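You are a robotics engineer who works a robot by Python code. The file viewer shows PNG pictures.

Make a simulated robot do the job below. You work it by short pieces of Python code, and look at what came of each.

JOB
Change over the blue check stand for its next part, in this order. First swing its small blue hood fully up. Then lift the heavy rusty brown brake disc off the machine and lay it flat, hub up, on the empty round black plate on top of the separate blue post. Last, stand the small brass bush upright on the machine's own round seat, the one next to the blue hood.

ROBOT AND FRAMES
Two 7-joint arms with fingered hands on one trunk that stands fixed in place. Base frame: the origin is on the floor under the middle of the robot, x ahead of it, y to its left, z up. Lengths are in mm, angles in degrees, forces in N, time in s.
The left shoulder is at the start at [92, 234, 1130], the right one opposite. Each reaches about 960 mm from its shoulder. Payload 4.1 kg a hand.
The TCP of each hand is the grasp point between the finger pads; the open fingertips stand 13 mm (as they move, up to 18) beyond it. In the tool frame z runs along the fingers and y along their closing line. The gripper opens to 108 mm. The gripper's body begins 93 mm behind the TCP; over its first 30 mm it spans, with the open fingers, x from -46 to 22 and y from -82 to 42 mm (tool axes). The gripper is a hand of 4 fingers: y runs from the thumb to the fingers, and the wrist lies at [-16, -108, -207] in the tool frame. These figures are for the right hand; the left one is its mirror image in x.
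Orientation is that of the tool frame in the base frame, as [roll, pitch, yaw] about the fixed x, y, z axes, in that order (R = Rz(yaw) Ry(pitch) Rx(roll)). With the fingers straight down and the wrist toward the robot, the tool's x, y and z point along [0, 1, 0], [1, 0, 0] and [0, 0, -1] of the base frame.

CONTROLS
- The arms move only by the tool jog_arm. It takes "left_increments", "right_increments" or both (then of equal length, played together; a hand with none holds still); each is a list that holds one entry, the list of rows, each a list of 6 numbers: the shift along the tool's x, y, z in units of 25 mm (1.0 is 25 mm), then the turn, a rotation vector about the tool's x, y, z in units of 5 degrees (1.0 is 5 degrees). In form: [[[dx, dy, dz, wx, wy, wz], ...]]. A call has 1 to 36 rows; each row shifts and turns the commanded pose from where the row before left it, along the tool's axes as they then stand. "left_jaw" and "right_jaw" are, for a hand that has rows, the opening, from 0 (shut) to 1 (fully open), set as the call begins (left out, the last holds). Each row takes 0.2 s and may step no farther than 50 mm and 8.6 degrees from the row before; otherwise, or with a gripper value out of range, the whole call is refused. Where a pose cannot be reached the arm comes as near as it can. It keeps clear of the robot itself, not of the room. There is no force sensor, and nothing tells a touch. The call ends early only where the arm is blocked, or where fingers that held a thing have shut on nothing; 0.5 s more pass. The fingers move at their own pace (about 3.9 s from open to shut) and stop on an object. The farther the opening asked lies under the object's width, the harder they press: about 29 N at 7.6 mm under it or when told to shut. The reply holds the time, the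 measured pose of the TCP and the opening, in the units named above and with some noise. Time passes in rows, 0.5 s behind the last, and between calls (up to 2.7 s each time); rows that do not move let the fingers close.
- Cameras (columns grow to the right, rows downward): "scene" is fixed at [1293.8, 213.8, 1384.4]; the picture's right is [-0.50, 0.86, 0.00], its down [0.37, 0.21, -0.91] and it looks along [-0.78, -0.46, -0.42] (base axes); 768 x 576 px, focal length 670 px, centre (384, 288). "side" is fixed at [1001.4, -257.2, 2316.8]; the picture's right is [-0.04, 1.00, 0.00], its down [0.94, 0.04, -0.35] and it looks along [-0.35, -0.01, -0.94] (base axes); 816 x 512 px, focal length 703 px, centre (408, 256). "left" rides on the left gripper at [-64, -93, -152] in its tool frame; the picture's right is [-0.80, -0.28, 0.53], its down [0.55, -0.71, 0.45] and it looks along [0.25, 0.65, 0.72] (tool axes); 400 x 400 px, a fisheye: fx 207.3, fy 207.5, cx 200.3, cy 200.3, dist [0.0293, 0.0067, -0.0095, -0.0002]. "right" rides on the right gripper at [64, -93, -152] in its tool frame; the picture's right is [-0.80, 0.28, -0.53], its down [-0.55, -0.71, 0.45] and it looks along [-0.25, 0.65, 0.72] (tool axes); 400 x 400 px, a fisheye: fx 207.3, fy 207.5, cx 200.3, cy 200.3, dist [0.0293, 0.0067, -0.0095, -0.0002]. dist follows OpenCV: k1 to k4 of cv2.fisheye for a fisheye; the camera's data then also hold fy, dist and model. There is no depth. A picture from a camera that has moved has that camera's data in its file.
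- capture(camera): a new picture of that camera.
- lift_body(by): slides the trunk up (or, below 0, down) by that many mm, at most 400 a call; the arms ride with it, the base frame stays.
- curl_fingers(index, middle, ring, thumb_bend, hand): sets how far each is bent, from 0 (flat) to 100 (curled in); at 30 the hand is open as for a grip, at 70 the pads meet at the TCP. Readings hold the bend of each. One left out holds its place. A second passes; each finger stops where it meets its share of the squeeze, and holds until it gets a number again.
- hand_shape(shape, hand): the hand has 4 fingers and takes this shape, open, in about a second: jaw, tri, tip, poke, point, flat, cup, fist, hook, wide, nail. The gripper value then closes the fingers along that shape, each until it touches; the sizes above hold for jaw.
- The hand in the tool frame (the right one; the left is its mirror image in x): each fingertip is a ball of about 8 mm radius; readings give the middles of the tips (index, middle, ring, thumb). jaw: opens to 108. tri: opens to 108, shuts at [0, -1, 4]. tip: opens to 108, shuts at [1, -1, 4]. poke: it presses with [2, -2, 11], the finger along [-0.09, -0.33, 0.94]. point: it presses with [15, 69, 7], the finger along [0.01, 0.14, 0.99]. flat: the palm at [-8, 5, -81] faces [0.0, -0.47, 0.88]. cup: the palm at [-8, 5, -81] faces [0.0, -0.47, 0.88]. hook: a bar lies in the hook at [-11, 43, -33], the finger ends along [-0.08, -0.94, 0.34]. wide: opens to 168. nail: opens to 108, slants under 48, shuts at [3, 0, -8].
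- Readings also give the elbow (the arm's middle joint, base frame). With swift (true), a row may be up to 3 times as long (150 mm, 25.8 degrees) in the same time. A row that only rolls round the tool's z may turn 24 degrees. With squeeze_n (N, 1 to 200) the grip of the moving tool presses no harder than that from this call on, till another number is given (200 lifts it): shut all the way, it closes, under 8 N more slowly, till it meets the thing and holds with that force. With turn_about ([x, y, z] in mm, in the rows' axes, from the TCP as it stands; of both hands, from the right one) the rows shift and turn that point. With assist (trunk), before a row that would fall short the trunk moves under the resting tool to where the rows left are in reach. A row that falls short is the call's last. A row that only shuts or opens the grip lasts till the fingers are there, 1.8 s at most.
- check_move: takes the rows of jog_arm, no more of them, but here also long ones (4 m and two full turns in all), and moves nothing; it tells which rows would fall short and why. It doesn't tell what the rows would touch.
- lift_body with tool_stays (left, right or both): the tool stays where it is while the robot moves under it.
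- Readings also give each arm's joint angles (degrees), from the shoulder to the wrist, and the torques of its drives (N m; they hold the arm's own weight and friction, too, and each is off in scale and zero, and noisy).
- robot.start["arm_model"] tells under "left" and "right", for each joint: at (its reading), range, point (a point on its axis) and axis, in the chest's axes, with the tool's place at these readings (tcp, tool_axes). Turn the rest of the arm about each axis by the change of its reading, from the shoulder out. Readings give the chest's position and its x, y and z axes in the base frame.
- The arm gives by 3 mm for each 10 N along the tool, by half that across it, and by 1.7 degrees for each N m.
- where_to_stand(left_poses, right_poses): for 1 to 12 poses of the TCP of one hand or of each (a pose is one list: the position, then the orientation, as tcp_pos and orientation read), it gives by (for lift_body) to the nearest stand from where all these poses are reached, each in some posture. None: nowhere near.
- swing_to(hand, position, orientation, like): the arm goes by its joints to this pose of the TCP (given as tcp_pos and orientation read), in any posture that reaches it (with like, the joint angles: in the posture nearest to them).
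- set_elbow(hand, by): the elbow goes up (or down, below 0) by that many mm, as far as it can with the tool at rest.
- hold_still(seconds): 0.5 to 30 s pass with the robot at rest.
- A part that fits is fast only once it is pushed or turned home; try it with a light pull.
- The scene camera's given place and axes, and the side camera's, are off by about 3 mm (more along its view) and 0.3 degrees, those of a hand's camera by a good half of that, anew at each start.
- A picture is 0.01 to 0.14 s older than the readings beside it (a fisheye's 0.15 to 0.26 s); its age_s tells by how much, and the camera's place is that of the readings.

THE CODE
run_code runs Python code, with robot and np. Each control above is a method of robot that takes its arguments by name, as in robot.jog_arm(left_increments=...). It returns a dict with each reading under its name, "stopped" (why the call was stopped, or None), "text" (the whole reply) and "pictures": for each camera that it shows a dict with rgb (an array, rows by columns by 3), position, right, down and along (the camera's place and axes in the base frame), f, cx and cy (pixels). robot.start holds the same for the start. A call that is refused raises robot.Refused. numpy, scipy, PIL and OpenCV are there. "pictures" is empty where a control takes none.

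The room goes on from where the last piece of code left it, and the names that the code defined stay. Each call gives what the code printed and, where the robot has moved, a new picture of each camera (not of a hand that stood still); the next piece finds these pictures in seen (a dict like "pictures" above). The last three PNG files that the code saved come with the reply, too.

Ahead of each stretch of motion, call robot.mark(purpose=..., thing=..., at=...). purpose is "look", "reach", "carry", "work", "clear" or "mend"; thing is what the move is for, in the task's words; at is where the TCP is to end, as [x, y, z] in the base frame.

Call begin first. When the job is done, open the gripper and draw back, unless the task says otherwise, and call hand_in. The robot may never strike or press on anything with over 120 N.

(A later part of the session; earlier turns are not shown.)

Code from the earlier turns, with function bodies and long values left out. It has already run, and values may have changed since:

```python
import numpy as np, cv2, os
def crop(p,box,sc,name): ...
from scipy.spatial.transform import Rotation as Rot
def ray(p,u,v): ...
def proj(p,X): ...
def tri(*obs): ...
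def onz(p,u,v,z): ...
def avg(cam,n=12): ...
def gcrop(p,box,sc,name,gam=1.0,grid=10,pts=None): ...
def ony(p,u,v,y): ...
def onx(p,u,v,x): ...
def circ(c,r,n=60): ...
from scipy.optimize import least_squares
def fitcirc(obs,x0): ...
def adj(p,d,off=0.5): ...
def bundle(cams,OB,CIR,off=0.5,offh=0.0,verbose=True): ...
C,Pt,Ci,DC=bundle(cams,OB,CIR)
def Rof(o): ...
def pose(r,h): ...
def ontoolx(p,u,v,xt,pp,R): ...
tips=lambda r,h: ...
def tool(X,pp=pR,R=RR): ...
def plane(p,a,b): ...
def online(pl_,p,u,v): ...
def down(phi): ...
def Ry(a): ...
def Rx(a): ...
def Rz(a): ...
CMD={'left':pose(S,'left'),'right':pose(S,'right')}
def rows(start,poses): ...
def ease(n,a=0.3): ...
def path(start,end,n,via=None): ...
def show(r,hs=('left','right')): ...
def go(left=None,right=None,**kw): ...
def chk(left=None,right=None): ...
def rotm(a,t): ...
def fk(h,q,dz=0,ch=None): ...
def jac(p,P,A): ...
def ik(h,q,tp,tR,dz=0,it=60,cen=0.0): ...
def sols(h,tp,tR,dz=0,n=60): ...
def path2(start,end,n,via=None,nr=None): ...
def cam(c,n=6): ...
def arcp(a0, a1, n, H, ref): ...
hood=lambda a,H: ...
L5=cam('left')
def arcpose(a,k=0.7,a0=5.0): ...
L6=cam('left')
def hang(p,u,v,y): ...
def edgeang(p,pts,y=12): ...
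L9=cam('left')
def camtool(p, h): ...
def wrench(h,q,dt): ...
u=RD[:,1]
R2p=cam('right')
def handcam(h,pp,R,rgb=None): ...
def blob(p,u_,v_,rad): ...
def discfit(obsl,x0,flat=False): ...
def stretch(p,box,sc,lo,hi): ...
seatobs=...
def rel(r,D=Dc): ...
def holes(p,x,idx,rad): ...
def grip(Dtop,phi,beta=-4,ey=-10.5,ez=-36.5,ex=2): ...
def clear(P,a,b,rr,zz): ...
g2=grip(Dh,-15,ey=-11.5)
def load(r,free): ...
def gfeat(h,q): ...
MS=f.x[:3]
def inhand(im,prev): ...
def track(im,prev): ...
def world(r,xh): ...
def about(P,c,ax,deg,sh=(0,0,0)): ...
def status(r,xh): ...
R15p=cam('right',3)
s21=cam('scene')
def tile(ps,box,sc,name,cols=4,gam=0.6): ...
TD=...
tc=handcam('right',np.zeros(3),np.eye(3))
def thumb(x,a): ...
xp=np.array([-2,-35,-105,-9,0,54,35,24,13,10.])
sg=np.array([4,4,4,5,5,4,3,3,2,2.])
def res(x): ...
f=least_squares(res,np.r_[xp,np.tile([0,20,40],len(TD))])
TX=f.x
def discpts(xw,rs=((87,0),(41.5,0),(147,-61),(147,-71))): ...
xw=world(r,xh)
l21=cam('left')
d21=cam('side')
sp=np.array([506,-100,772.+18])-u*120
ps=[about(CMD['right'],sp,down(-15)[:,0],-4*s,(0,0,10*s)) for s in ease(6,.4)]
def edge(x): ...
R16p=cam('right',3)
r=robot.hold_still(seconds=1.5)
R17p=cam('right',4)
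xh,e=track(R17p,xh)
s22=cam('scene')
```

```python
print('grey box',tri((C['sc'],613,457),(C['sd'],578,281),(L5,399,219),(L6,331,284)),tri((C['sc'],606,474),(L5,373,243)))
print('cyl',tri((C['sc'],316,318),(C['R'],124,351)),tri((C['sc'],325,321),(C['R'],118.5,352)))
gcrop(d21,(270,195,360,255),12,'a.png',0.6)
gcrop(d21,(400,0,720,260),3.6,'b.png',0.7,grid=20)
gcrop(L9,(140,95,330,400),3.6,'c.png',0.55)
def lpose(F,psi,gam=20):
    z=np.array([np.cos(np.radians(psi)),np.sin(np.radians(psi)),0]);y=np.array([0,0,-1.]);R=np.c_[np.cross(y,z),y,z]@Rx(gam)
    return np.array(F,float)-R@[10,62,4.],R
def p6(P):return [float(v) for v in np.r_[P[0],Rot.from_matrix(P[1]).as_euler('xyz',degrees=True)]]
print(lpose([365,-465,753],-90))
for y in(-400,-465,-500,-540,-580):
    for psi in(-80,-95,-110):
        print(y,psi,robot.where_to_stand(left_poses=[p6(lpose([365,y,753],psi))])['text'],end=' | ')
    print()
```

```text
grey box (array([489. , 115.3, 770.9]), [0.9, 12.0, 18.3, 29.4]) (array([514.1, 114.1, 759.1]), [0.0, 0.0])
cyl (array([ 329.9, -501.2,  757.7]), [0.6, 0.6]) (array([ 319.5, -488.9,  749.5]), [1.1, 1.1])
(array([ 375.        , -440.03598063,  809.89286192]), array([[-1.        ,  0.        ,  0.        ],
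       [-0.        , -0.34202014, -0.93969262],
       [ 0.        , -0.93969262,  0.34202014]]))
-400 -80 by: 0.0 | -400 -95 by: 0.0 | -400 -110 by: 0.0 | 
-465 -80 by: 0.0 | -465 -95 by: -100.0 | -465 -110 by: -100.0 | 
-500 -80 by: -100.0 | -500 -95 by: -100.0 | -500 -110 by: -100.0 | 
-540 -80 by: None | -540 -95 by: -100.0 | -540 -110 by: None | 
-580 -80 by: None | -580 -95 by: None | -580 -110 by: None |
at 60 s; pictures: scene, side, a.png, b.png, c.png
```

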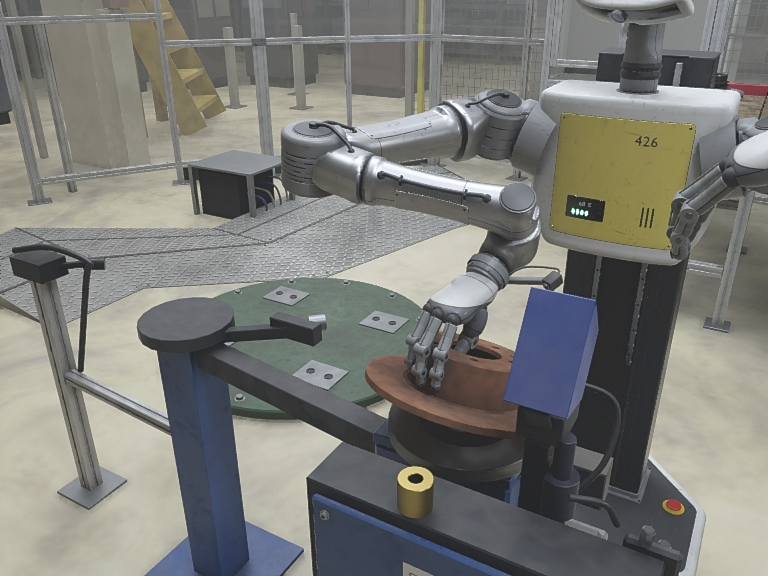

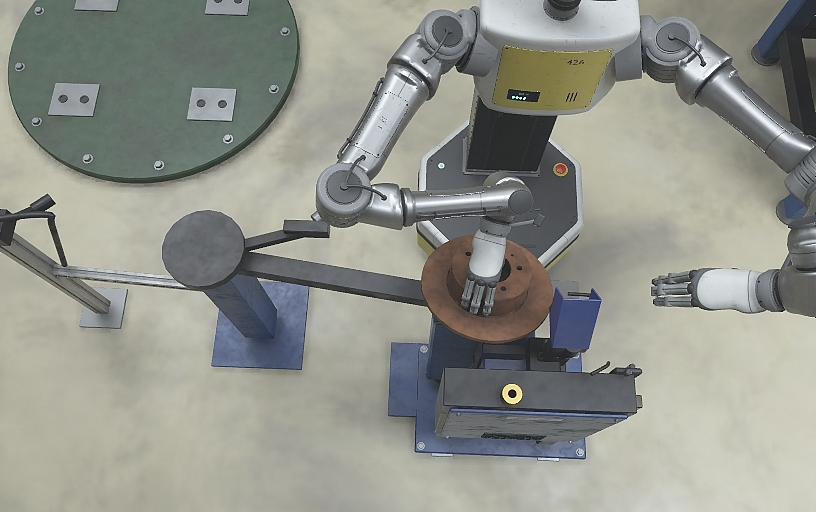

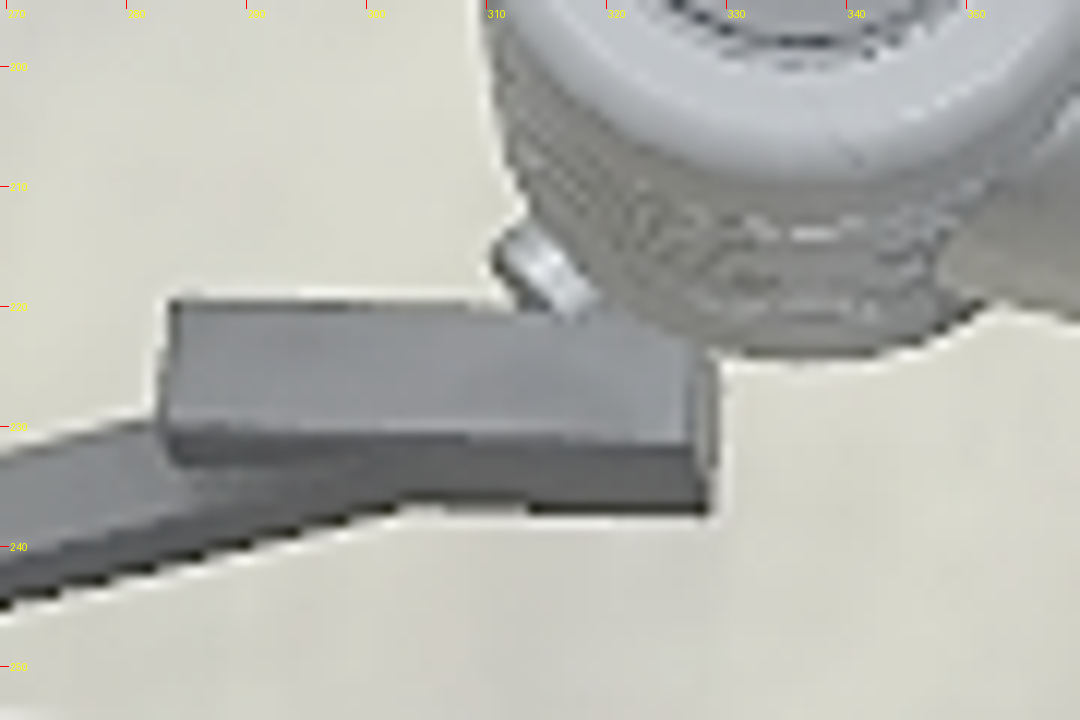

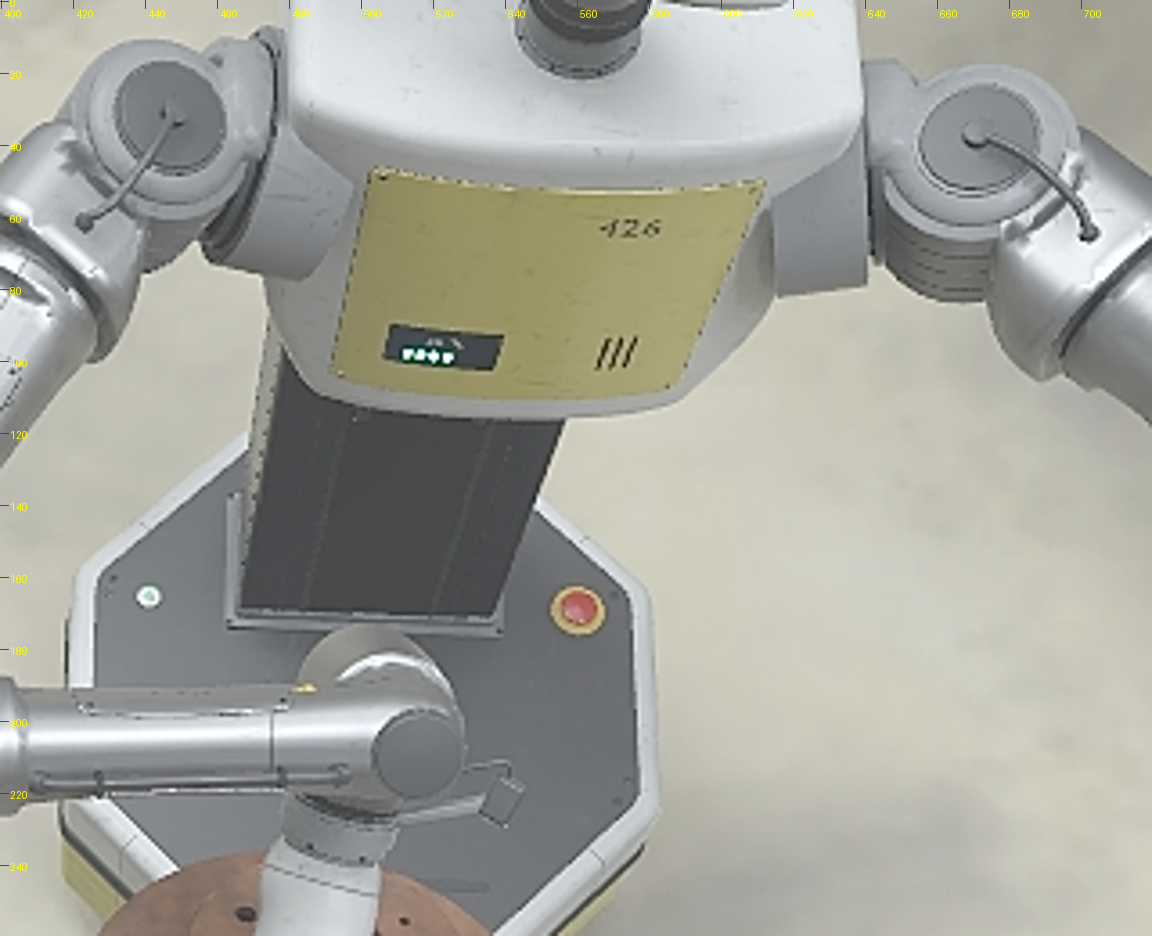

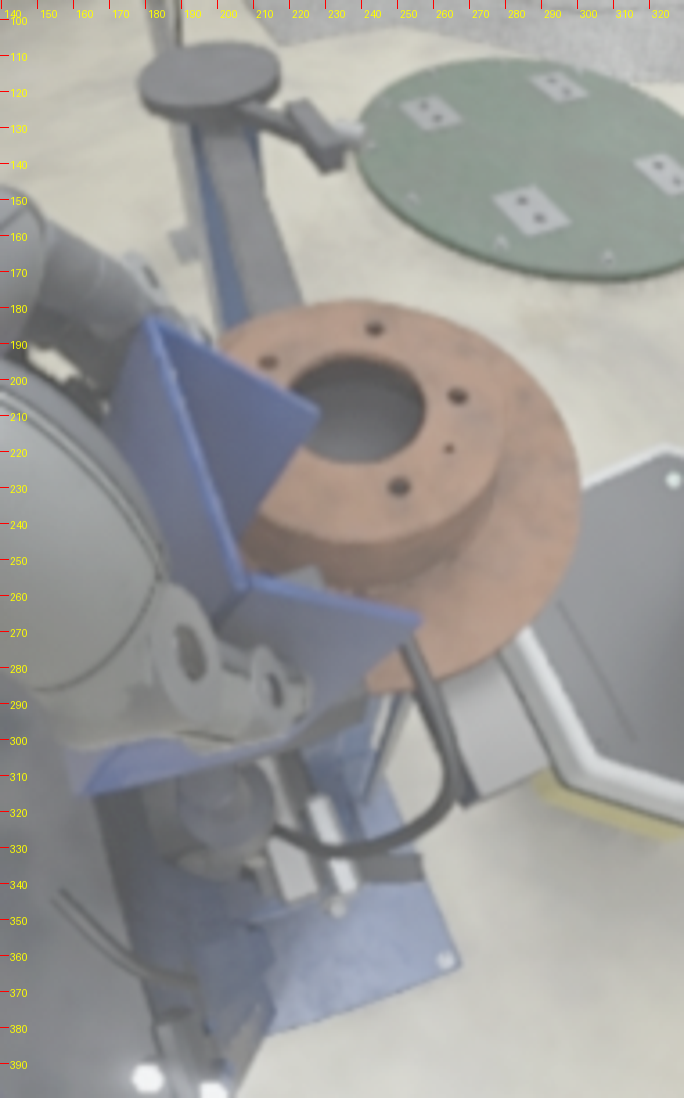

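```python
print('near',tri((C['sc'],613,457),(C['sd'],578,281),(L5,399,219),(L9,293,308),(C['L'],342,330)))
print('far',tri((C['sc'],606,474),(L5,373,243),(L6,331,284),(L9,272,317),(C['L'],334,316)))
print([onz(L5,*q,758).round() for q in[(357,172),(338,202)]],[onz(R2p,*q,758).round() for q in[(0,245),(0,272),(25,250),(23,288)]])
gcrop(L5,(290,130,400,330),6,'a.png',0.5)
gcrop(R2p,(0,190,130,400),5.5,'b.png',0.5)
gcrop(L6,(260,170,380,350),6,'c.png',0.5)
```

```text
near (array([472.2, 114.6, 758.4]), [0.5, 0.7, 0.1, 1.2, 1.3])
far (array([516.5, 115.1, 759.1]), [1.7, 2.6, 2.7, 3.1, 1.7])
[array([473.,  37., 758.]), array([519.,  44., 758.])] [array([509.,  97., 758.]), array([477.,  84., 758.]), array([516.,  60., 758.]), array([470.,  47., 758.])]
at 60 s; pictures: a.png, b.png, c.png
```

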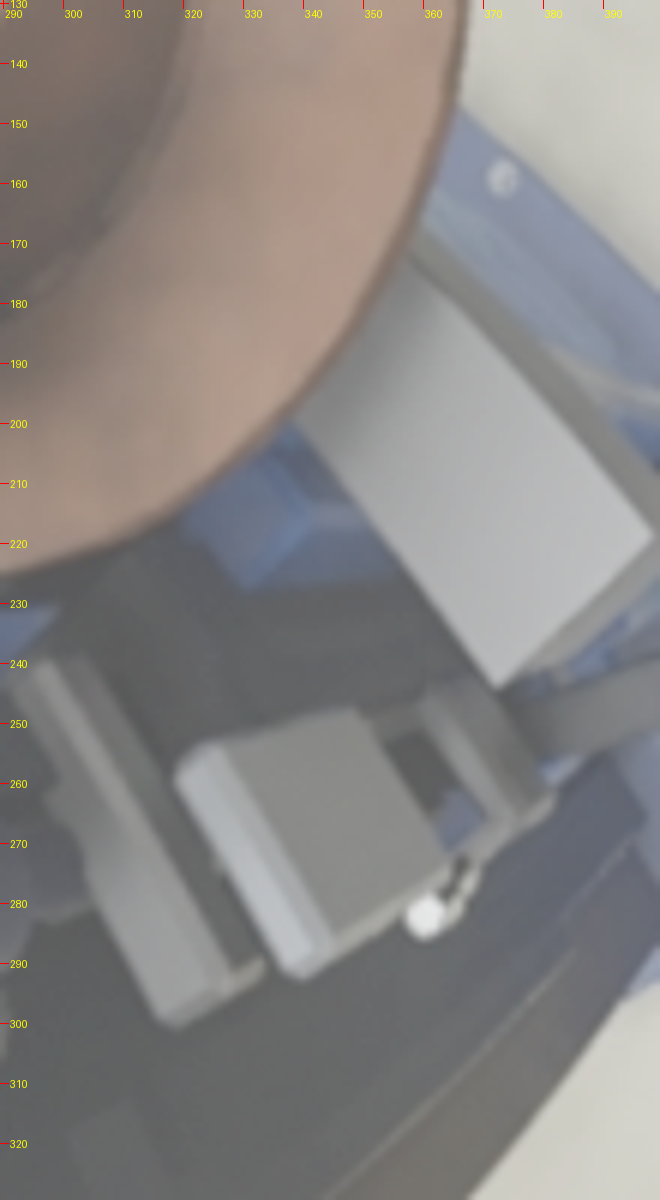

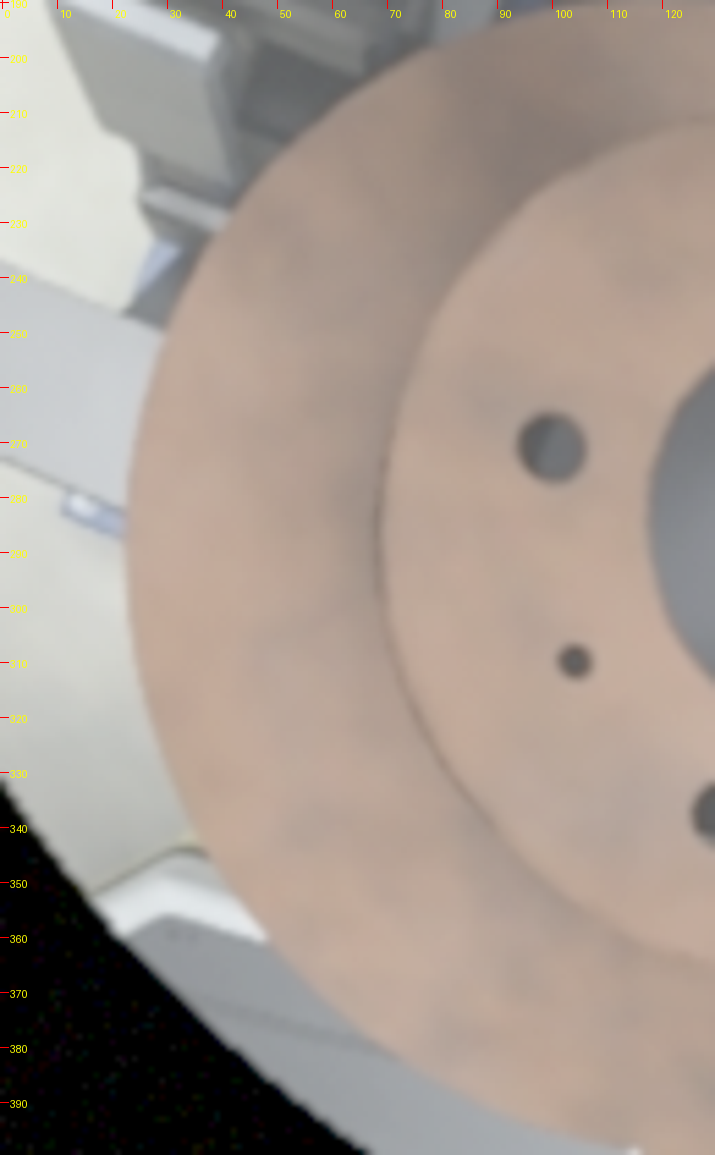

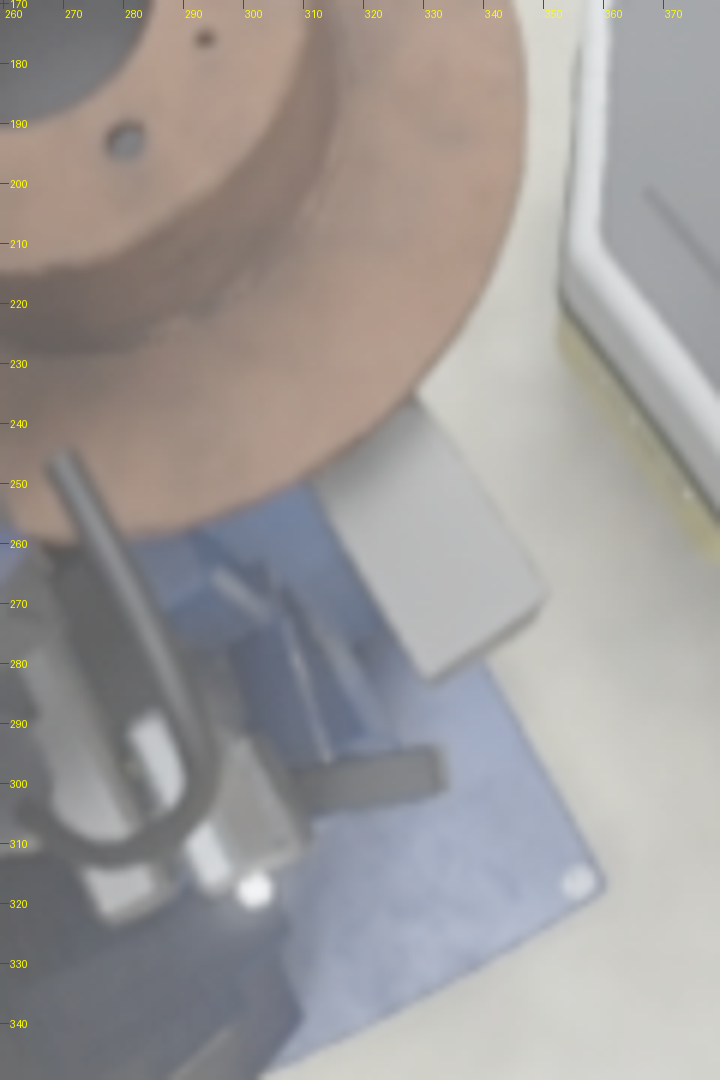

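```python
def uv_(a):return np.array([np.cos(np.radians(a)),np.sin(np.radians(a)),0])
def ikc(h,q,P,dz,k=2):
    for _ in range(k):q,e=ik(h,q,P[0],P[1],dz,cen=3.0)
    return q,e
qR=np.array(r['right_joint angles']);qL=np.array(r['left_joint angles'])
for dz in(-100,-170,-240):
    print('=== dz',dz)
    q=qR.copy()
    for d in np.linspace(0,dz,5):q,e=ik('right',q,*g2,d)
    way=[(np.array([506,-100,772.]),ph) for ph in(-25,-35,-45)]+[(np.array([506,-100,802.])*(1-s)+s*np.array([378,-590,775.]),-45-37*s) for s in np.linspace(0,1,9)]+[(np.array([378,-590,770.])*(1-s)+s*np.array([416,-787,727.]),-80) for s in(.3,.6,1)]
    for i,(b,ph) in enumerate(way):
        q,e=ikc('right',q,grip(b+[0,0,71],ph),dz,1)
        if i%2==0:
            p,R,P,A=fk('right',q,dz);print('R',b.round(),round(ph),q.round(),round(e),P[3].round(),(np.cross(A,b+uv_(ph)*16-P)[:,2]*.054+gfeat('right',q)@MS).round(0))
    q=qL.copy();st=(CMD['left'][0]+[0,0,dz],CMD['left'][1]);F0=np.array([506,-100,764.])-uv_(-45)*130
    for P in path(st,lpose(F0-uv_(-70)*50,-70),14):q,e=ikc('left',q,P,dz,1)
    print('L pre',q.round(),round(e),fk('left',q,dz)[2][3].round())
    for i,(b,ph) in enumerate(way[2:12]):
        q,e=ikc('left',q,lpose(b-uv_(ph)*125-[0,0,8],-70+(ph+45)*20/37),dz,1)
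        P=fk('left',q,dz)[2];print('L',b.round(),q.round(),round(e),P[3].round(),P[5].round())
```

```text
=== dz -100
R [ 506. -100.  772.] -25 [  84.   51.  -73.  119. -126.  101.  -72.] 0 [ 426. -421. 1057.] [42. 12. 26. -2. -2.  1.  1.]
R [ 506. -100.  772.] -45 [  86.   47.  -76.  116. -119.  111.  -54.] 0 [ 439. -395. 1062.] [42. 12. 24. -2. -1.  2.  1.]
R [ 490. -161.  799.] -50 [  89.   58.  -78.  122. -114.  109.  -52.] 0 [ 403. -448. 1098.] [40. 12. 23. -3. -1.  2.  1.]
R [ 458. -284.  792.] -59 [  87.   78.  -83.  129. -115.  104.  -54.] 0 [ 306. -541. 1116.] [34. 11. 21. -4. -1.  2.  1.]
R [ 426. -406.  785.] -68 [  82.   98.  -86.  130. -118.   95.  -62.] 0 [ 181. -593. 1129.] [28. 11. 22. -4. -2.  2.  1.]
R [ 394. -529.  778.] -77 [  75.  113.  -87.  122. -120.   83.  -71.] 0 [  83. -600. 1143.] [23. 15. 24. -6. -2.  1.  1.]
R [ 389. -649.  757.] -80 [  68.  116.  -90.  105. -119.   66.  -82.] 0 [  63. -598. 1147.] [22. 21. 25. -8. -2. -0.  1.]
R [ 416. -787.  727.] -80 [  62.  107.  -94.   74. -107.   48. -102.] 0 [ 116. -607. 1118.] [ 25.  31.  23. -13.  -0.  -2.   1.]
L pre [  23.   73.  -70.  142.  -21.   -8. -114.] 0 [185. 589. 894.]
L [ 506. -100.  772.] [  35.   65.  -79.  140.  -20.  -17. -111.] 0 [251. 554. 875.] [324. 227. 852.]
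L [ 506. -100.  802.] [  40.   67.  -80.  144.  -18.  -19. -109.] 0 [265. 557. 902.] [324. 227. 882.]
L [ 490. -161.  799.] [  48.   57.  -86.  142.  -18.  -26. -109.] 0 [318. 513. 883.] [326. 177. 878.]
L [ 474. -222.  795.] [  53.   48.  -90.  139.  -16.  -31. -108.] 0 [363. 460. 869.] [329. 125. 875.]
L [ 458. -284.  792.] [  57.   39.  -92.  134.  -15.  -34. -107.] 0 [397. 402. 861.] [332.  72. 872.]
L [ 442. -345.  788.] [  60.   30.  -92.  128.  -12.  -35. -106.] 0 [419. 344. 856.] [336.  18. 868.]
L [ 426. -406.  785.] [  63.   22.  -92.  121.  -10.  -33. -106.] 0 [433. 287. 856.] [340. -37. 865.]
L [ 410. -468.  782.] [  66.   14.  -92.  113.   -8.  -31. -105.] 0 [438. 231. 858.] [344. -93. 862.]
L [ 394. -529.  778.] [  69.    6.  -92.  103.   -6.  -26. -105.] 0 [434. 176. 862.] [ 349. -151.  858.]
L [ 378. -590.  775.] [  71.   -2.  -91.   92.   -4.  -21. -105.] 0 [423. 121. 868.] [ 354. -210.  855.]
=== dz -170
R [ 506. -100.  772.] -25 [  90.   54.  -70.  118. -118.  103.  -76.] 0 [ 418. -424. 1032.] [41. 12. 26. -5. -2.  0.  1.]
R [ 506. -100.  772.] -45 [  93.   50.  -74.  115. -111.  112.  -57.] 0 [ 429. -398. 1044.] [42. 12. 24. -5. -1.  2.  1.]
R [ 490. -161.  799.] -50 [  97.   61.  -77.  120. -106.  111.  -57.] 0 [ 388. -451. 1075.] [39. 11. 23. -6. -1.  2.  1.]
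R [ 458. -284.  792.] -59 [  95.   82.  -80.  128. -107.  107.  -60.] 0 [ 285. -543. 1081.] [34.  8. 22. -7. -2.  2.  1.]
R [ 426. -406.  785.] -68 [  91.  102.  -83.  128. -111.  100.  -69.] 0 [ 159. -593. 1077.] [27.  7. 23. -7. -2.  1.  1.]
R [ 394. -529.  778.] -77 [  84.  117.  -84.  121. -114.   90.  -80.] 0 [  58. -597. 1078.] [22. 10. 25. -8. -2. -0.  1.]
R [ 389. -649.  757.] -80 [  77.  121.  -88.  105. -114.   74.  -92.] 0 [  36. -593. 1082.] [21. 15. 27. -8. -2. -1.  1.]
R [ 416. -787.  727.] -80 [  71.  112.  -94.   75. -105.   55. -109.] 0 [  92. -603. 1065.] [ 24.  24.  26. -12.   0.  -3.   1.]
L pre [ 115.   65. -122.  137.   95.    3. -172.] 159 [ 348.  455. 1144.]
L [ 506. -100.  772.] [ 58.  72. -92. 144. -34. -19. -83.] 0 [299. 556. 910.] [324. 227. 852.]
L [ 506. -100.  802.] [  73.   74. -102.  144.  -45.  -20.  -64.] 0 [314. 547. 975.] [324. 227. 882.]
L [ 490. -161.  799.] [  81.   63. -108.  143.  -40.  -28.  -66.] 0 [376. 491. 979.] [326. 177. 878.]
L [ 474. -222.  795.] [  85.   52. -109.  140.  -35.  -34.  -68.] 0 [422. 430. 977.] [329. 125. 875.]
L [ 458. -284.  792.] [  87.   42. -108.  136.  -30.  -37.  -68.] 0 [452. 368. 973.] [332.  72. 872.]
L [ 442. -345.  788.] [  89.   33. -106.  130.  -27.  -37.  -68.] 0 [469. 309. 969.] [336.  18. 868.]
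L [ 426. -406.  785.] [  90.   25. -103.  123.  -24.  -35.  -68.] 0 [476. 254. 963.] [340. -37. 865.]
L [ 410. -468.  782.] [  91.   17. -101.  114.  -22.  -31.  -67.] 0 [475. 202. 955.] [344. -93. 862.]
L [ 394. -529.  778.] [ 92.   9. -99. 105. -20. -26. -68.] 0 [467. 152. 944.] [ 349. -151.  858.]
L [ 378. -590.  775.] [ 92.   1. -96.  93. -19. -20. -68.] 0 [452. 103. 930.] [ 354. -210.  855.]
=== dz -240
R [ 506. -100.  772.] -25 [  96.   56.  -67.  115. -111.  105.  -80.] 0 [ 406. -424. 1003.] [41. 12. 25. -8. -2. -0.  1.]
R [ 506. -100.  772.] -45 [ 105.   53.  -79.  112. -102.  109.  -60.] 0 [ 406. -396. 1045.] [41. 12. 23. -9. -2.  2.  1.]
R [ 490. -161.  799.] -50 [109.  64. -81. 116. -99. 109. -62.] 0 [ 360. -448. 1065.] [ 38.  10.  22. -10.  -2.   2.   1.]
R [ 458. -284.  792.] -59 [ 108.   84.  -85.  124. -100.  108.  -66.] 0 [ 263. -537. 1052.] [ 33.   5.  22. -10.  -2.   1.   1.]
R [ 426. -406.  785.] -68 [ 105.  103.  -87.  125. -105.  105.  -77.] 0 [ 146. -589. 1024.] [ 27.   1.  23. -10.  -2.   0.   1.]
R [ 394. -529.  778.] -77 [  99.  118.  -86.  118. -110.   99.  -89.] 0 [  50. -598. 1003.] [22.  1. 26. -8. -2. -1.  1.]
R [ 389. -649.  757.] -80 [  91.  122.  -89.  103. -113.   84. -101.] 0 [  22. -594. 1002.] [20.  5. 29. -8. -1. -2.  1.]
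R [ 416. -787.  727.] -80 [  84.  114.  -95.   73. -106.   65. -117.] 0 [  76. -600. 1001.] [ 24.  12.  28. -10.   0.  -3.   1.]
L pre [ 142.   59. -130.  135.  125.   -5. -172.] 191 [ 285.  385. 1195.]
L [ 506. -100.  772.] [ 129.   54. -130.  135.  110.   19. -172.] 145 [ 351.  374. 1143.] [477. 165. 902.]
L [ 506. -100.  802.] [ 125.   59. -147.  135.   70.   45. -172.] 160 [ 346.  419. 1115.] [480. 242. 853.]
L [ 490. -161.  799.] [ 143.   29. -147.  135.   89.   71. -172.] 116 [ 330.  205. 1202.] [457.  91. 903.]
L [ 474. -222.  795.] [ 142.   19. -147.  135.  104.   71. -172.] 149 [ 339.  141. 1181.] [447.  76. 862.]
L [ 458. -284.  792.] [ 151.   -6. -147.  135.  129.   93. -172.] 78 [ 270.  -16. 1139.] [404.  32. 827.]
L [ 442. -345.  788.] [ 166.   -7. -136.  142.  148.   84. -166.] 0 [ 183.  -38. 1168.] [336.  18. 868.]
L [ 426. -406.  785.] [ 166.   -7. -131.  134.  150.   76. -165.] 0 [ 179.  -41. 1166.] [340. -37. 865.]
L [ 410. -468.  782.] [ 165.   -9. -126.  125.  150.   69. -165.] 0 [ 182.  -48. 1158.] [344. -93. 862.]
L [ 394. -529.  778.] [ 163.  -11. -123.  116.  150.   62. -164.] 0 [ 189.  -57. 1144.] [ 349. -151.  858.]
L [ 378. -590.  775.] [ 160.  -14. -121.  105.  147.   54. -162.] 0 [ 199.  -68. 1124.] [ 354. -210.  855.]
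at 60 s; pictures: none, as the robot has not moved
```

```python
def getcmd(h,rr):
    T=np.array(rr[h+'_fingertips']);A=[];B=[]
    for d in([0,0,0],[200,0,0],[-200,0,0],[0,200,0],[0,-200,0],[0,0,200],[0,0,-200]):
        c=robot.check_move(**{h+'_increments':[[[d[0]/25,d[1]/25,d[2]/25,0,0,0]]]})
        k=[k for k in c if 'fingertips' in k][0];A+=list(T+d);B+=list(np.array(c[k]))
    A=np.array(A);B=np.array(B);R=Rot.align_vectors(B-B.mean(0),A-A.mean(0))[0].as_matrix();p=B.mean(0)-R@A.mean(0)
    print(h,p.round(1),Rot.from_matrix(R).as_euler('xyz',degrees=True).round(1),np.abs(A@R.T+p-B).max().round(1));return p,R
cl=getcmd('left',r);print(CMD['left'][0]);cr=getcmd('right',r)
```

```text
left [ 606.4  220.9 1148.7] [-180.    12.1   -0.1] 1.1
[ 610.  220. 1150.]
right [ 547.6 -117.4  886.6] [162.4   0.   75.3] 1.1
at 60 s; pictures: scene, side
```

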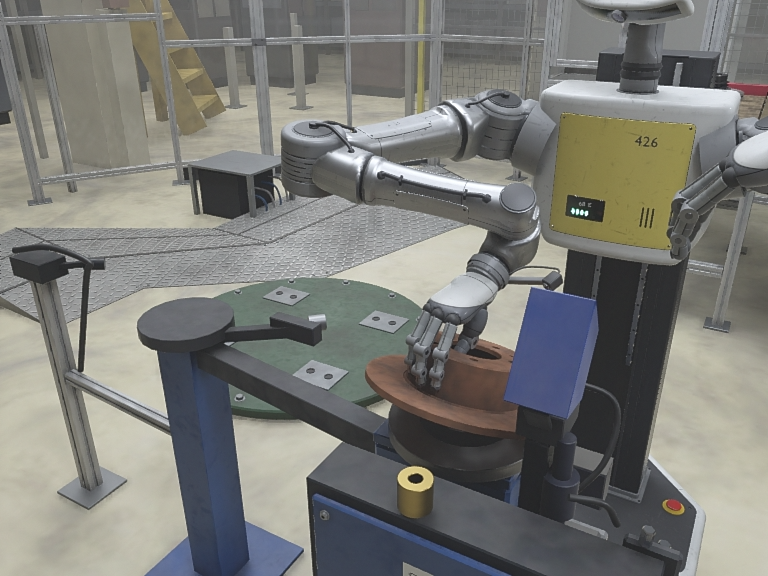

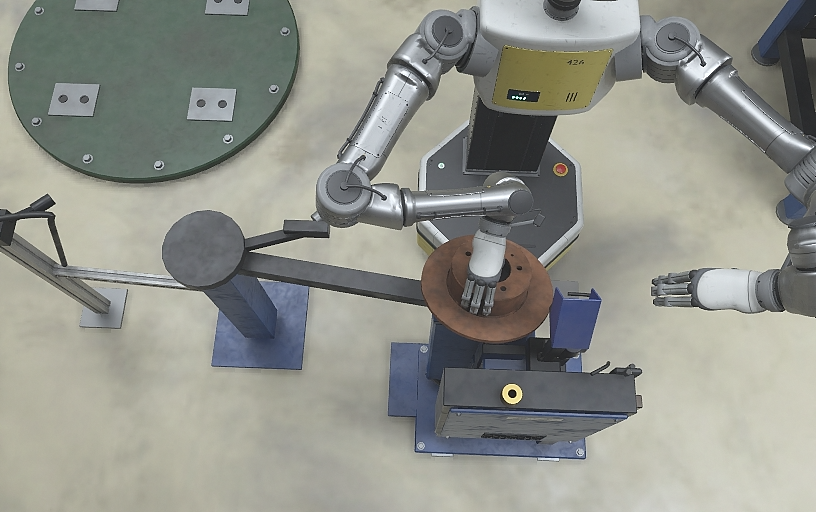

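```python
CMD['left']=cl;CMD['right']=cr
def plan(ph0=-45,ps0=-70,ps1=-90,gam=20,end=(378,-590,775.)):
    b0=np.array([506,-100,772.]);F0=b0-[0,0,8]-uv_(ph0)*130
    Rs=[g2]+[grip(b0+[0,0,71],-15+(ph0+15)*s) for s in(.25,.5,.75,1)]+[grip(b0+[0,0,71],ph0)]
    pre=lpose(F0-uv_(ps0)*40,ps0,gam);lp=path(CMD['left'],pre,4,via=[[450,120,1000]])
    Ls=[CMD['left']]+lp+[lpose(F0,ps0,gam)]
    for s in np.linspace(0,1,7):
        b=(b0+[0,0,32])*(1-s)+s*np.array(end);ph=ph0+(-82-ph0)*s
        Rs.append(grip(b+[0,0,71+16],ph));Ls.append(lpose(b-uv_(ph)*125-[0,0,8],ps0+(ps1-ps0)*s,gam))
    return Ls,Rs
for a in[(-45,-70,-90),(-45,-80,-85),(-40,-75,-80),(-45,-90,-90)]:
    Ls,Rs=plan(*a)
    print(a,robot.check_move(left_increments=[rows(CMD['left'],Ls)],right_increments=[rows(CMD['right'],Rs)])['text'].split('\nleft fing')[0][:500])
    for dz in(0,-70):
        q=qL.copy();prev=(CMD['left'][0]+[0,0,dz],CMD['left'][1])
        for i,P in enumerate(Ls[1:]):
            for PP in path(prev,P,4):q,e=ik('left',q,*PP,dz,cen=1.)
            prev=P
            if i in(1,2,3,4,6,8,10,11):print('  ',dz,P[0].round(),q.round(),round(e),fk('left',q,dz)[2][3].round())
```

```text
(-45, -70, -90) left hand would fall short: row 3, 4, 5, 6, 7, 8, 9, 10, 11, 12, 13 (row 3: joint 4 at its end (1 is at the shoulder); short by 48.0 mm and 20.0 degrees; another posture of the arm reaches the last pose; with assist the robot looks for a place from which the rows are in reach)
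   0 [477. 129. 992.] [  43.   28.   -0.  135.   91. -115.  -81.] 75 [364. 382. 894.]
   0 [418.  76. 873.] [  -9.   38.  -12.  135.   86.  -58. -172.] 155 [ 43. 467. 802.]
   0 [401.  56. 821.] [   7.   60.  -60.  138.   24.  -12. -171.] 0 [127. 554. 897.]
   0 [415.  19. 821.] [  11.   53.  -62.  136.   20.  -17. -167.] 0 [151. 525. 866.]
   0 [409. -58. 848.] [  19.   43.  -68.  136.   13.  -27. -159.] 0 [206. 474. 836.]
   0 [ 392. -207.  838.] [  30.   23.  -77.  123.    9.  -32. -154.] 0 [278. 345. 801.]
   0 [ 377. -362.  829.] [  41.    4.  -82.  100.   11.  -26. -150.] 0 [326. 204. 818.]
   0 [ 371. -441.  824.] [  47.   -7.  -85.   85.   14.  -20. -148.] 0 [336. 129. 845.]
   -70 [477. 129. 992.] [ 58.  50. -11. 130. 107. -98. -76.] 82 [381. 472. 968.]
   -70 [418.  76. 873.] [ 115.   66. -119.  130.  148.  -16. -172.] 172 [ 345.  457. 1247.]
   -70 [401.  56. 821.] [  21.   68.  -70.  140.  -16.   -9. -123.] 0 [181. 578. 892.]
   -70 [415.  19. 821.] [  28.   62.  -75.  138.  -16.  -15. -121.] 0 [224. 552. 873.]
   -70 [409. -58. 848.] [  42.   52.  -84.  139.  -13.  -26. -118.] 0 [307. 495. 867.]
   -70 [ 392. -207.  838.] [  52.   29.  -90.  126.  -10.  -33. -116.] 0 [390. 350. 840.]
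   -70 [ 377. -362.  829.] [  61.    8.  -90.  105.   -5.  -27. -114.] 0 [413. 199. 848.]
   -70 [ 371. -441.  824.] [  64.   -3.  -90.   90.   -1.  -20. -114.] 0 [404. 124. 860.]
(-45, -80, -85) every row is in reach
   0 [480. 130. 992.] [ 56.  68. -47. 109. 145. -65.  37.] 0 [ 315.  544. 1079.]
   0 [426.  77. 873.] [ 42.  72. -64. 128. 147. -23.  73.] 0 [ 257.  572. 1038.]
   0 [413.  58. 821.] [ 44.  69. -79. 133. 149.  -2.  87.] 0 [ 271.  562. 1028.]
   0 [420.  18. 821.] [ 52.  63. -86. 133. 149.   5.  89.] 0 [ 315.  532. 1027.]
   0 [412. -58. 848.] [ 66.  52. -95. 134. 155.  19.  91.] 0 [ 393.  461. 1049.]
   0 [ 393. -207.  838.] [ 74.  27. -97. 123. 162.  32.  91.] 0 [ 458.  298. 1031.]
   0 [ 376. -361.  829.] [ 83.   3. -99. 103. 164.  34. 101.] 0 [ 452.  129. 1043.]
   0 [ 368. -440.  824.] [ 87.  -9. -99.  88. 164.  30. 107.] 0 [ 422.   53. 1049.]
   -70 [480. 130. 992.] [ 62.  71. -46. 109. 150. -67.  42.] 0 [ 317.  546. 1047.]
   -70 [426.  77. 873.] [ 50.  78. -64. 134. 151. -21.  78.] 0 [ 258.  580. 1022.]
   -70 [413.  58. 821.] [ 57.  75. -83. 141. 152.   1.  93.] 0 [ 282.  567. 1024.]
   -70 [420.  18. 821.] [ 65.  68. -90. 140. 153.   9.  94.] 0 [ 330.  535. 1026.]
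   -70 [412. -58. 848.] [ 78.  55. -96. 141. 161.  23.  96.] 0 [ 405.  456. 1053.]
   -70 [ 393. -207.  838.] [  89.   27. -100.  130.  164.   39.  104.] 0 [ 475.  271. 1060.]
   -70 [ 376. -361.  829.] [ 102.    2. -102.  110.  164.   42.  120.] 0 [ 447.   88. 1094.]
   -70 [ 368. -440.  824.] [ 108.   -9. -103.   95.  164.   38.  129.] 0 [ 406.   13. 1099.]
(-40, -75, -80) left hand would fall short: row 13 (row 13: the arm would meet the robot's body; short by 26.0 mm and 0.0 degrees; another posture of the arm reaches the last pose; with assist the robot looks for a place from which the rows are in reach)
   0 [476. 127. 992.] [ 53.  69. -46. 111. 145. -61.  37.] 0 [ 305.  551. 1075.]
   0 [416.  70. 873.] [ 41.  73. -66. 132. 147. -14.  72.] 0 [ 252.  575. 1039.]
   0 [399.  49. 821.] [ 45.  69. -82. 137. 152.   8.  83.] 0 [ 274.  559. 1023.]
   0 [410.  10. 821.] [ 51.  62. -87. 136. 154.  14.  84.] 0 [ 318.  527. 1017.]
   0 [403. -64. 848.] [ 63.  50. -93. 137. 161.  27.  84.] 0 [ 390.  457. 1028.]
   0 [ 386. -209.  838.] [ 73.  24. -97. 125. 164.  41.  90.] 0 [ 457.  285. 1020.]
   0 [ 372. -361.  829.] [  87.   -1. -102.  104.  164.   44.  108.] 0 [ 446.  100. 1063.]
   0 [ 366. -440.  824.] [  96.  -14. -105.   89.  164.   42.  121.] 0 [ 403.   11. 1091.]
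   -70 [476. 127. 992.] [ 60.  72. -45. 111. 150. -63.  41.] 0 [ 307.  553. 1044.]
   -70 [416.  70. 873.] [ 51.  79. -67. 139. 150. -12.  79.] 0 [ 254.  582. 1027.]
   -70 [399.  49. 821.] [ 56.  74. -83. 144. 164.  10.  81.] 0 [ 286.  564. 1014.]
   -70 [410.  10. 821.] [ 63.  66. -88. 143. 163.  17.  84.] 0 [ 334.  530. 1011.]
   -70 [403. -64. 848.] [ 77.  52. -96. 144. 164.  33.  93.] 1 [ 414.  443. 1042.]
   -70 [ 386. -209.  838.] [  93.   22. -103.  133.  164.   51.  109.] 0 [ 476.  233. 1076.]
   -70 [ 372. -361.  829.] [ 128.  -13. -116.  111.  164.   61.  155.] 0 [ 346.  -34. 1182.]
   -70 [ 366. -440.  824.] [ 129.  -21. -114.   96.  164.   53.  159.] 6 [ 317.  -67. 1159.]
(-45, -90, -90) every row is in reach
   0 [483. 129. 992.] [ 60.  65. -49. 106. 143. -71.  37.] 0 [ 335.  530. 1086.]
   0 [435.  76. 873.] [ 46.  69. -64. 121. 147. -36.  73.] 0 [ 281.  559. 1036.]
   0 [424.  57. 821.] [ 44.  68. -74. 126. 146. -18.  90.] 0 [ 279.  555. 1021.]
   0 [424.  17. 821.] [ 50.  63. -80. 127. 142. -11.  95.] 0 [ 314.  531. 1019.]
   0 [416. -59. 848.] [ 67.  53. -94. 131. 142.   6. 102.] 0 [ 392.  464. 1057.]
   0 [ 396. -208.  838.] [  78.   27. -101.  121.  152.   23.  103.] 0 [ 465.  294. 1058.]
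   0 [ 379. -362.  829.] [ 84.   4. -99. 101. 158.  26. 106.] 0 [ 455.  134. 1052.]
   0 [ 371. -441.  824.] [ 86.  -8. -98.  87. 160.  23. 108.] 0 [ 426.   62. 1047.]
   -70 [483. 129. 992.] [ 66.  68. -48. 106. 148. -73.  42.] 0 [ 337.  530. 1054.]
   -70 [435.  76. 873.] [ 53.  74. -63. 127. 151. -35.  78.] 0 [ 280.  568. 1016.]
   -70 [424.  57. 821.] [ 54.  73. -75. 133. 149. -16.  96.] 0 [ 284.  565. 1009.]
   -70 [424.  17. 821.] [ 61.  68. -83. 135. 145.  -8. 101.] 0 [ 324.  538. 1012.]
   -70 [416. -59. 848.] [ 78.  57. -96. 137. 147.   9. 107.] 0 [ 401.  463. 1058.]
   -70 [ 396. -208.  838.] [  89.   30. -100.  127.  157.   26.  107.] 0 [ 473.  286. 1065.]
   -70 [ 379. -362.  829.] [ 95.   6. -98. 107. 164.  29. 111.] 0 [ 461.  125. 1060.]
   -70 [ 371. -441.  824.] [ 99.  -5. -98.  93. 164.  27. 117.] 0 [ 430.   50. 1060.]
at 60 s; pictures: scene, side
```

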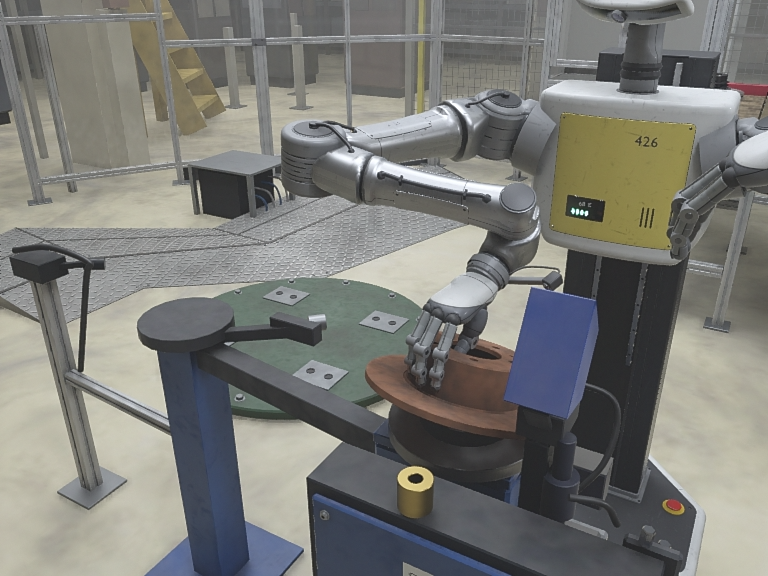

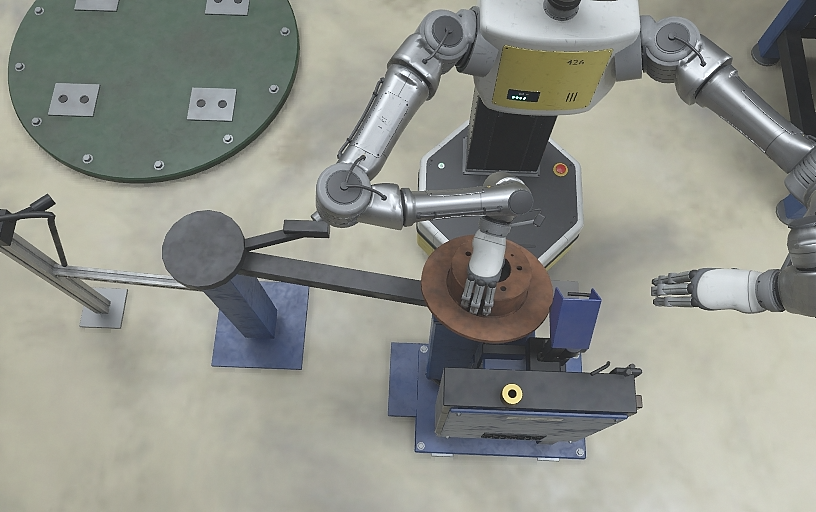

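```python
def closest(p1,a1,p2,a2):
    t=np.linalg.lstsq(np.c_[a1,-a2],p2-p1,rcond=None)[0];return p1+a1*t[0],p2+a2*t[1]
def skel(h,q,dz=0):
    p,R,P,A=fk(h,q,dz)
    sh=closest(P[1],A[1],P[2],A[2])[1];e1=closest(P[2],A[2],P[3],A[3])[0];e2=closest(P[3],A[3],P[4],A[4])[1];w1=closest(P[4],A[4],P[5],A[5])[0];w2=closest(P[5],A[5],P[6],A[6])[1]
    return np.array([sh,e1,e2,w1,w2]),p,R,A
for h in('left','right'):
    K=skel(h,r[h+'_joint angles'])[0];print(K.round(),np.linalg.norm(np.diff(K,axis=0),axis=1).round())
for q,dz in[([87,-9,-99,88,164,30,107],0),([52,63,-86,133,149,5,89],0),([71,-2,-91,92,-4,-21,-105],-100),([35,65,-79,140,-20,-17,-111],-100)]:
    print(q,skel('left',q,dz)[0].round().tolist())
d22=cam('side');K=skel('right',r['right_joint angles'],3)[0]
gcrop(s22,(290,80,600,330),4,'a.png',0.8,grid=20,pts=K)
gcrop(d22,(290,0,580,280),4,'b.png',0.8,grid=20,pts=K)
```

```text
[[  92.  234. 1128.]
 [ 377.  487. 1159.]
 [ 415.  490. 1179.]
 [ 604.  307. 1377.]
 [ 657.  330. 1348.]] [383.  42. 330.  65.]
[[  92. -234. 1127.]
 [ 420. -431. 1128.]
 [ 467. -400. 1119.]
 [ 408.  -77. 1078.]
 [ 371.  -91. 1026.]] [383.  57. 330.  65.]
[87, -9, -99, 88, 164, 30, 107] [[92.0, 233.0, 1130.0], [435.0, 77.0, 1063.0], [450.0, 40.0, 1045.0], [314.0, -231.0, 915.0], [332.0, -211.0, 855.0]]
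[52, 63, -86, 133, 149, 5, 89] [[88.0, 237.0, 1118.0], [298.0, 548.0, 1042.0], [343.0, 537.0, 1007.0], [366.0, 222.0, 913.0], [361.0, 240.0, 851.0]]
[71, -2, -91, 92, -4, -21, -105] [[91.0, 235.0, 1024.0], [433.0, 150.0, 875.0], [451.0, 112.0, 856.0], [336.0, -192.0, 797.0], [353.0, -210.0, 857.0]]
[35, 65, -79, 140, -20, -17, -111] [[83.0, 238.0, 1014.0], [230.0, 572.0, 897.0], [270.0, 562.0, 854.0], [294.0, 239.0, 791.0], [323.0, 230.0, 849.0]]
at 60 s; pictures: a.png, b.png
```

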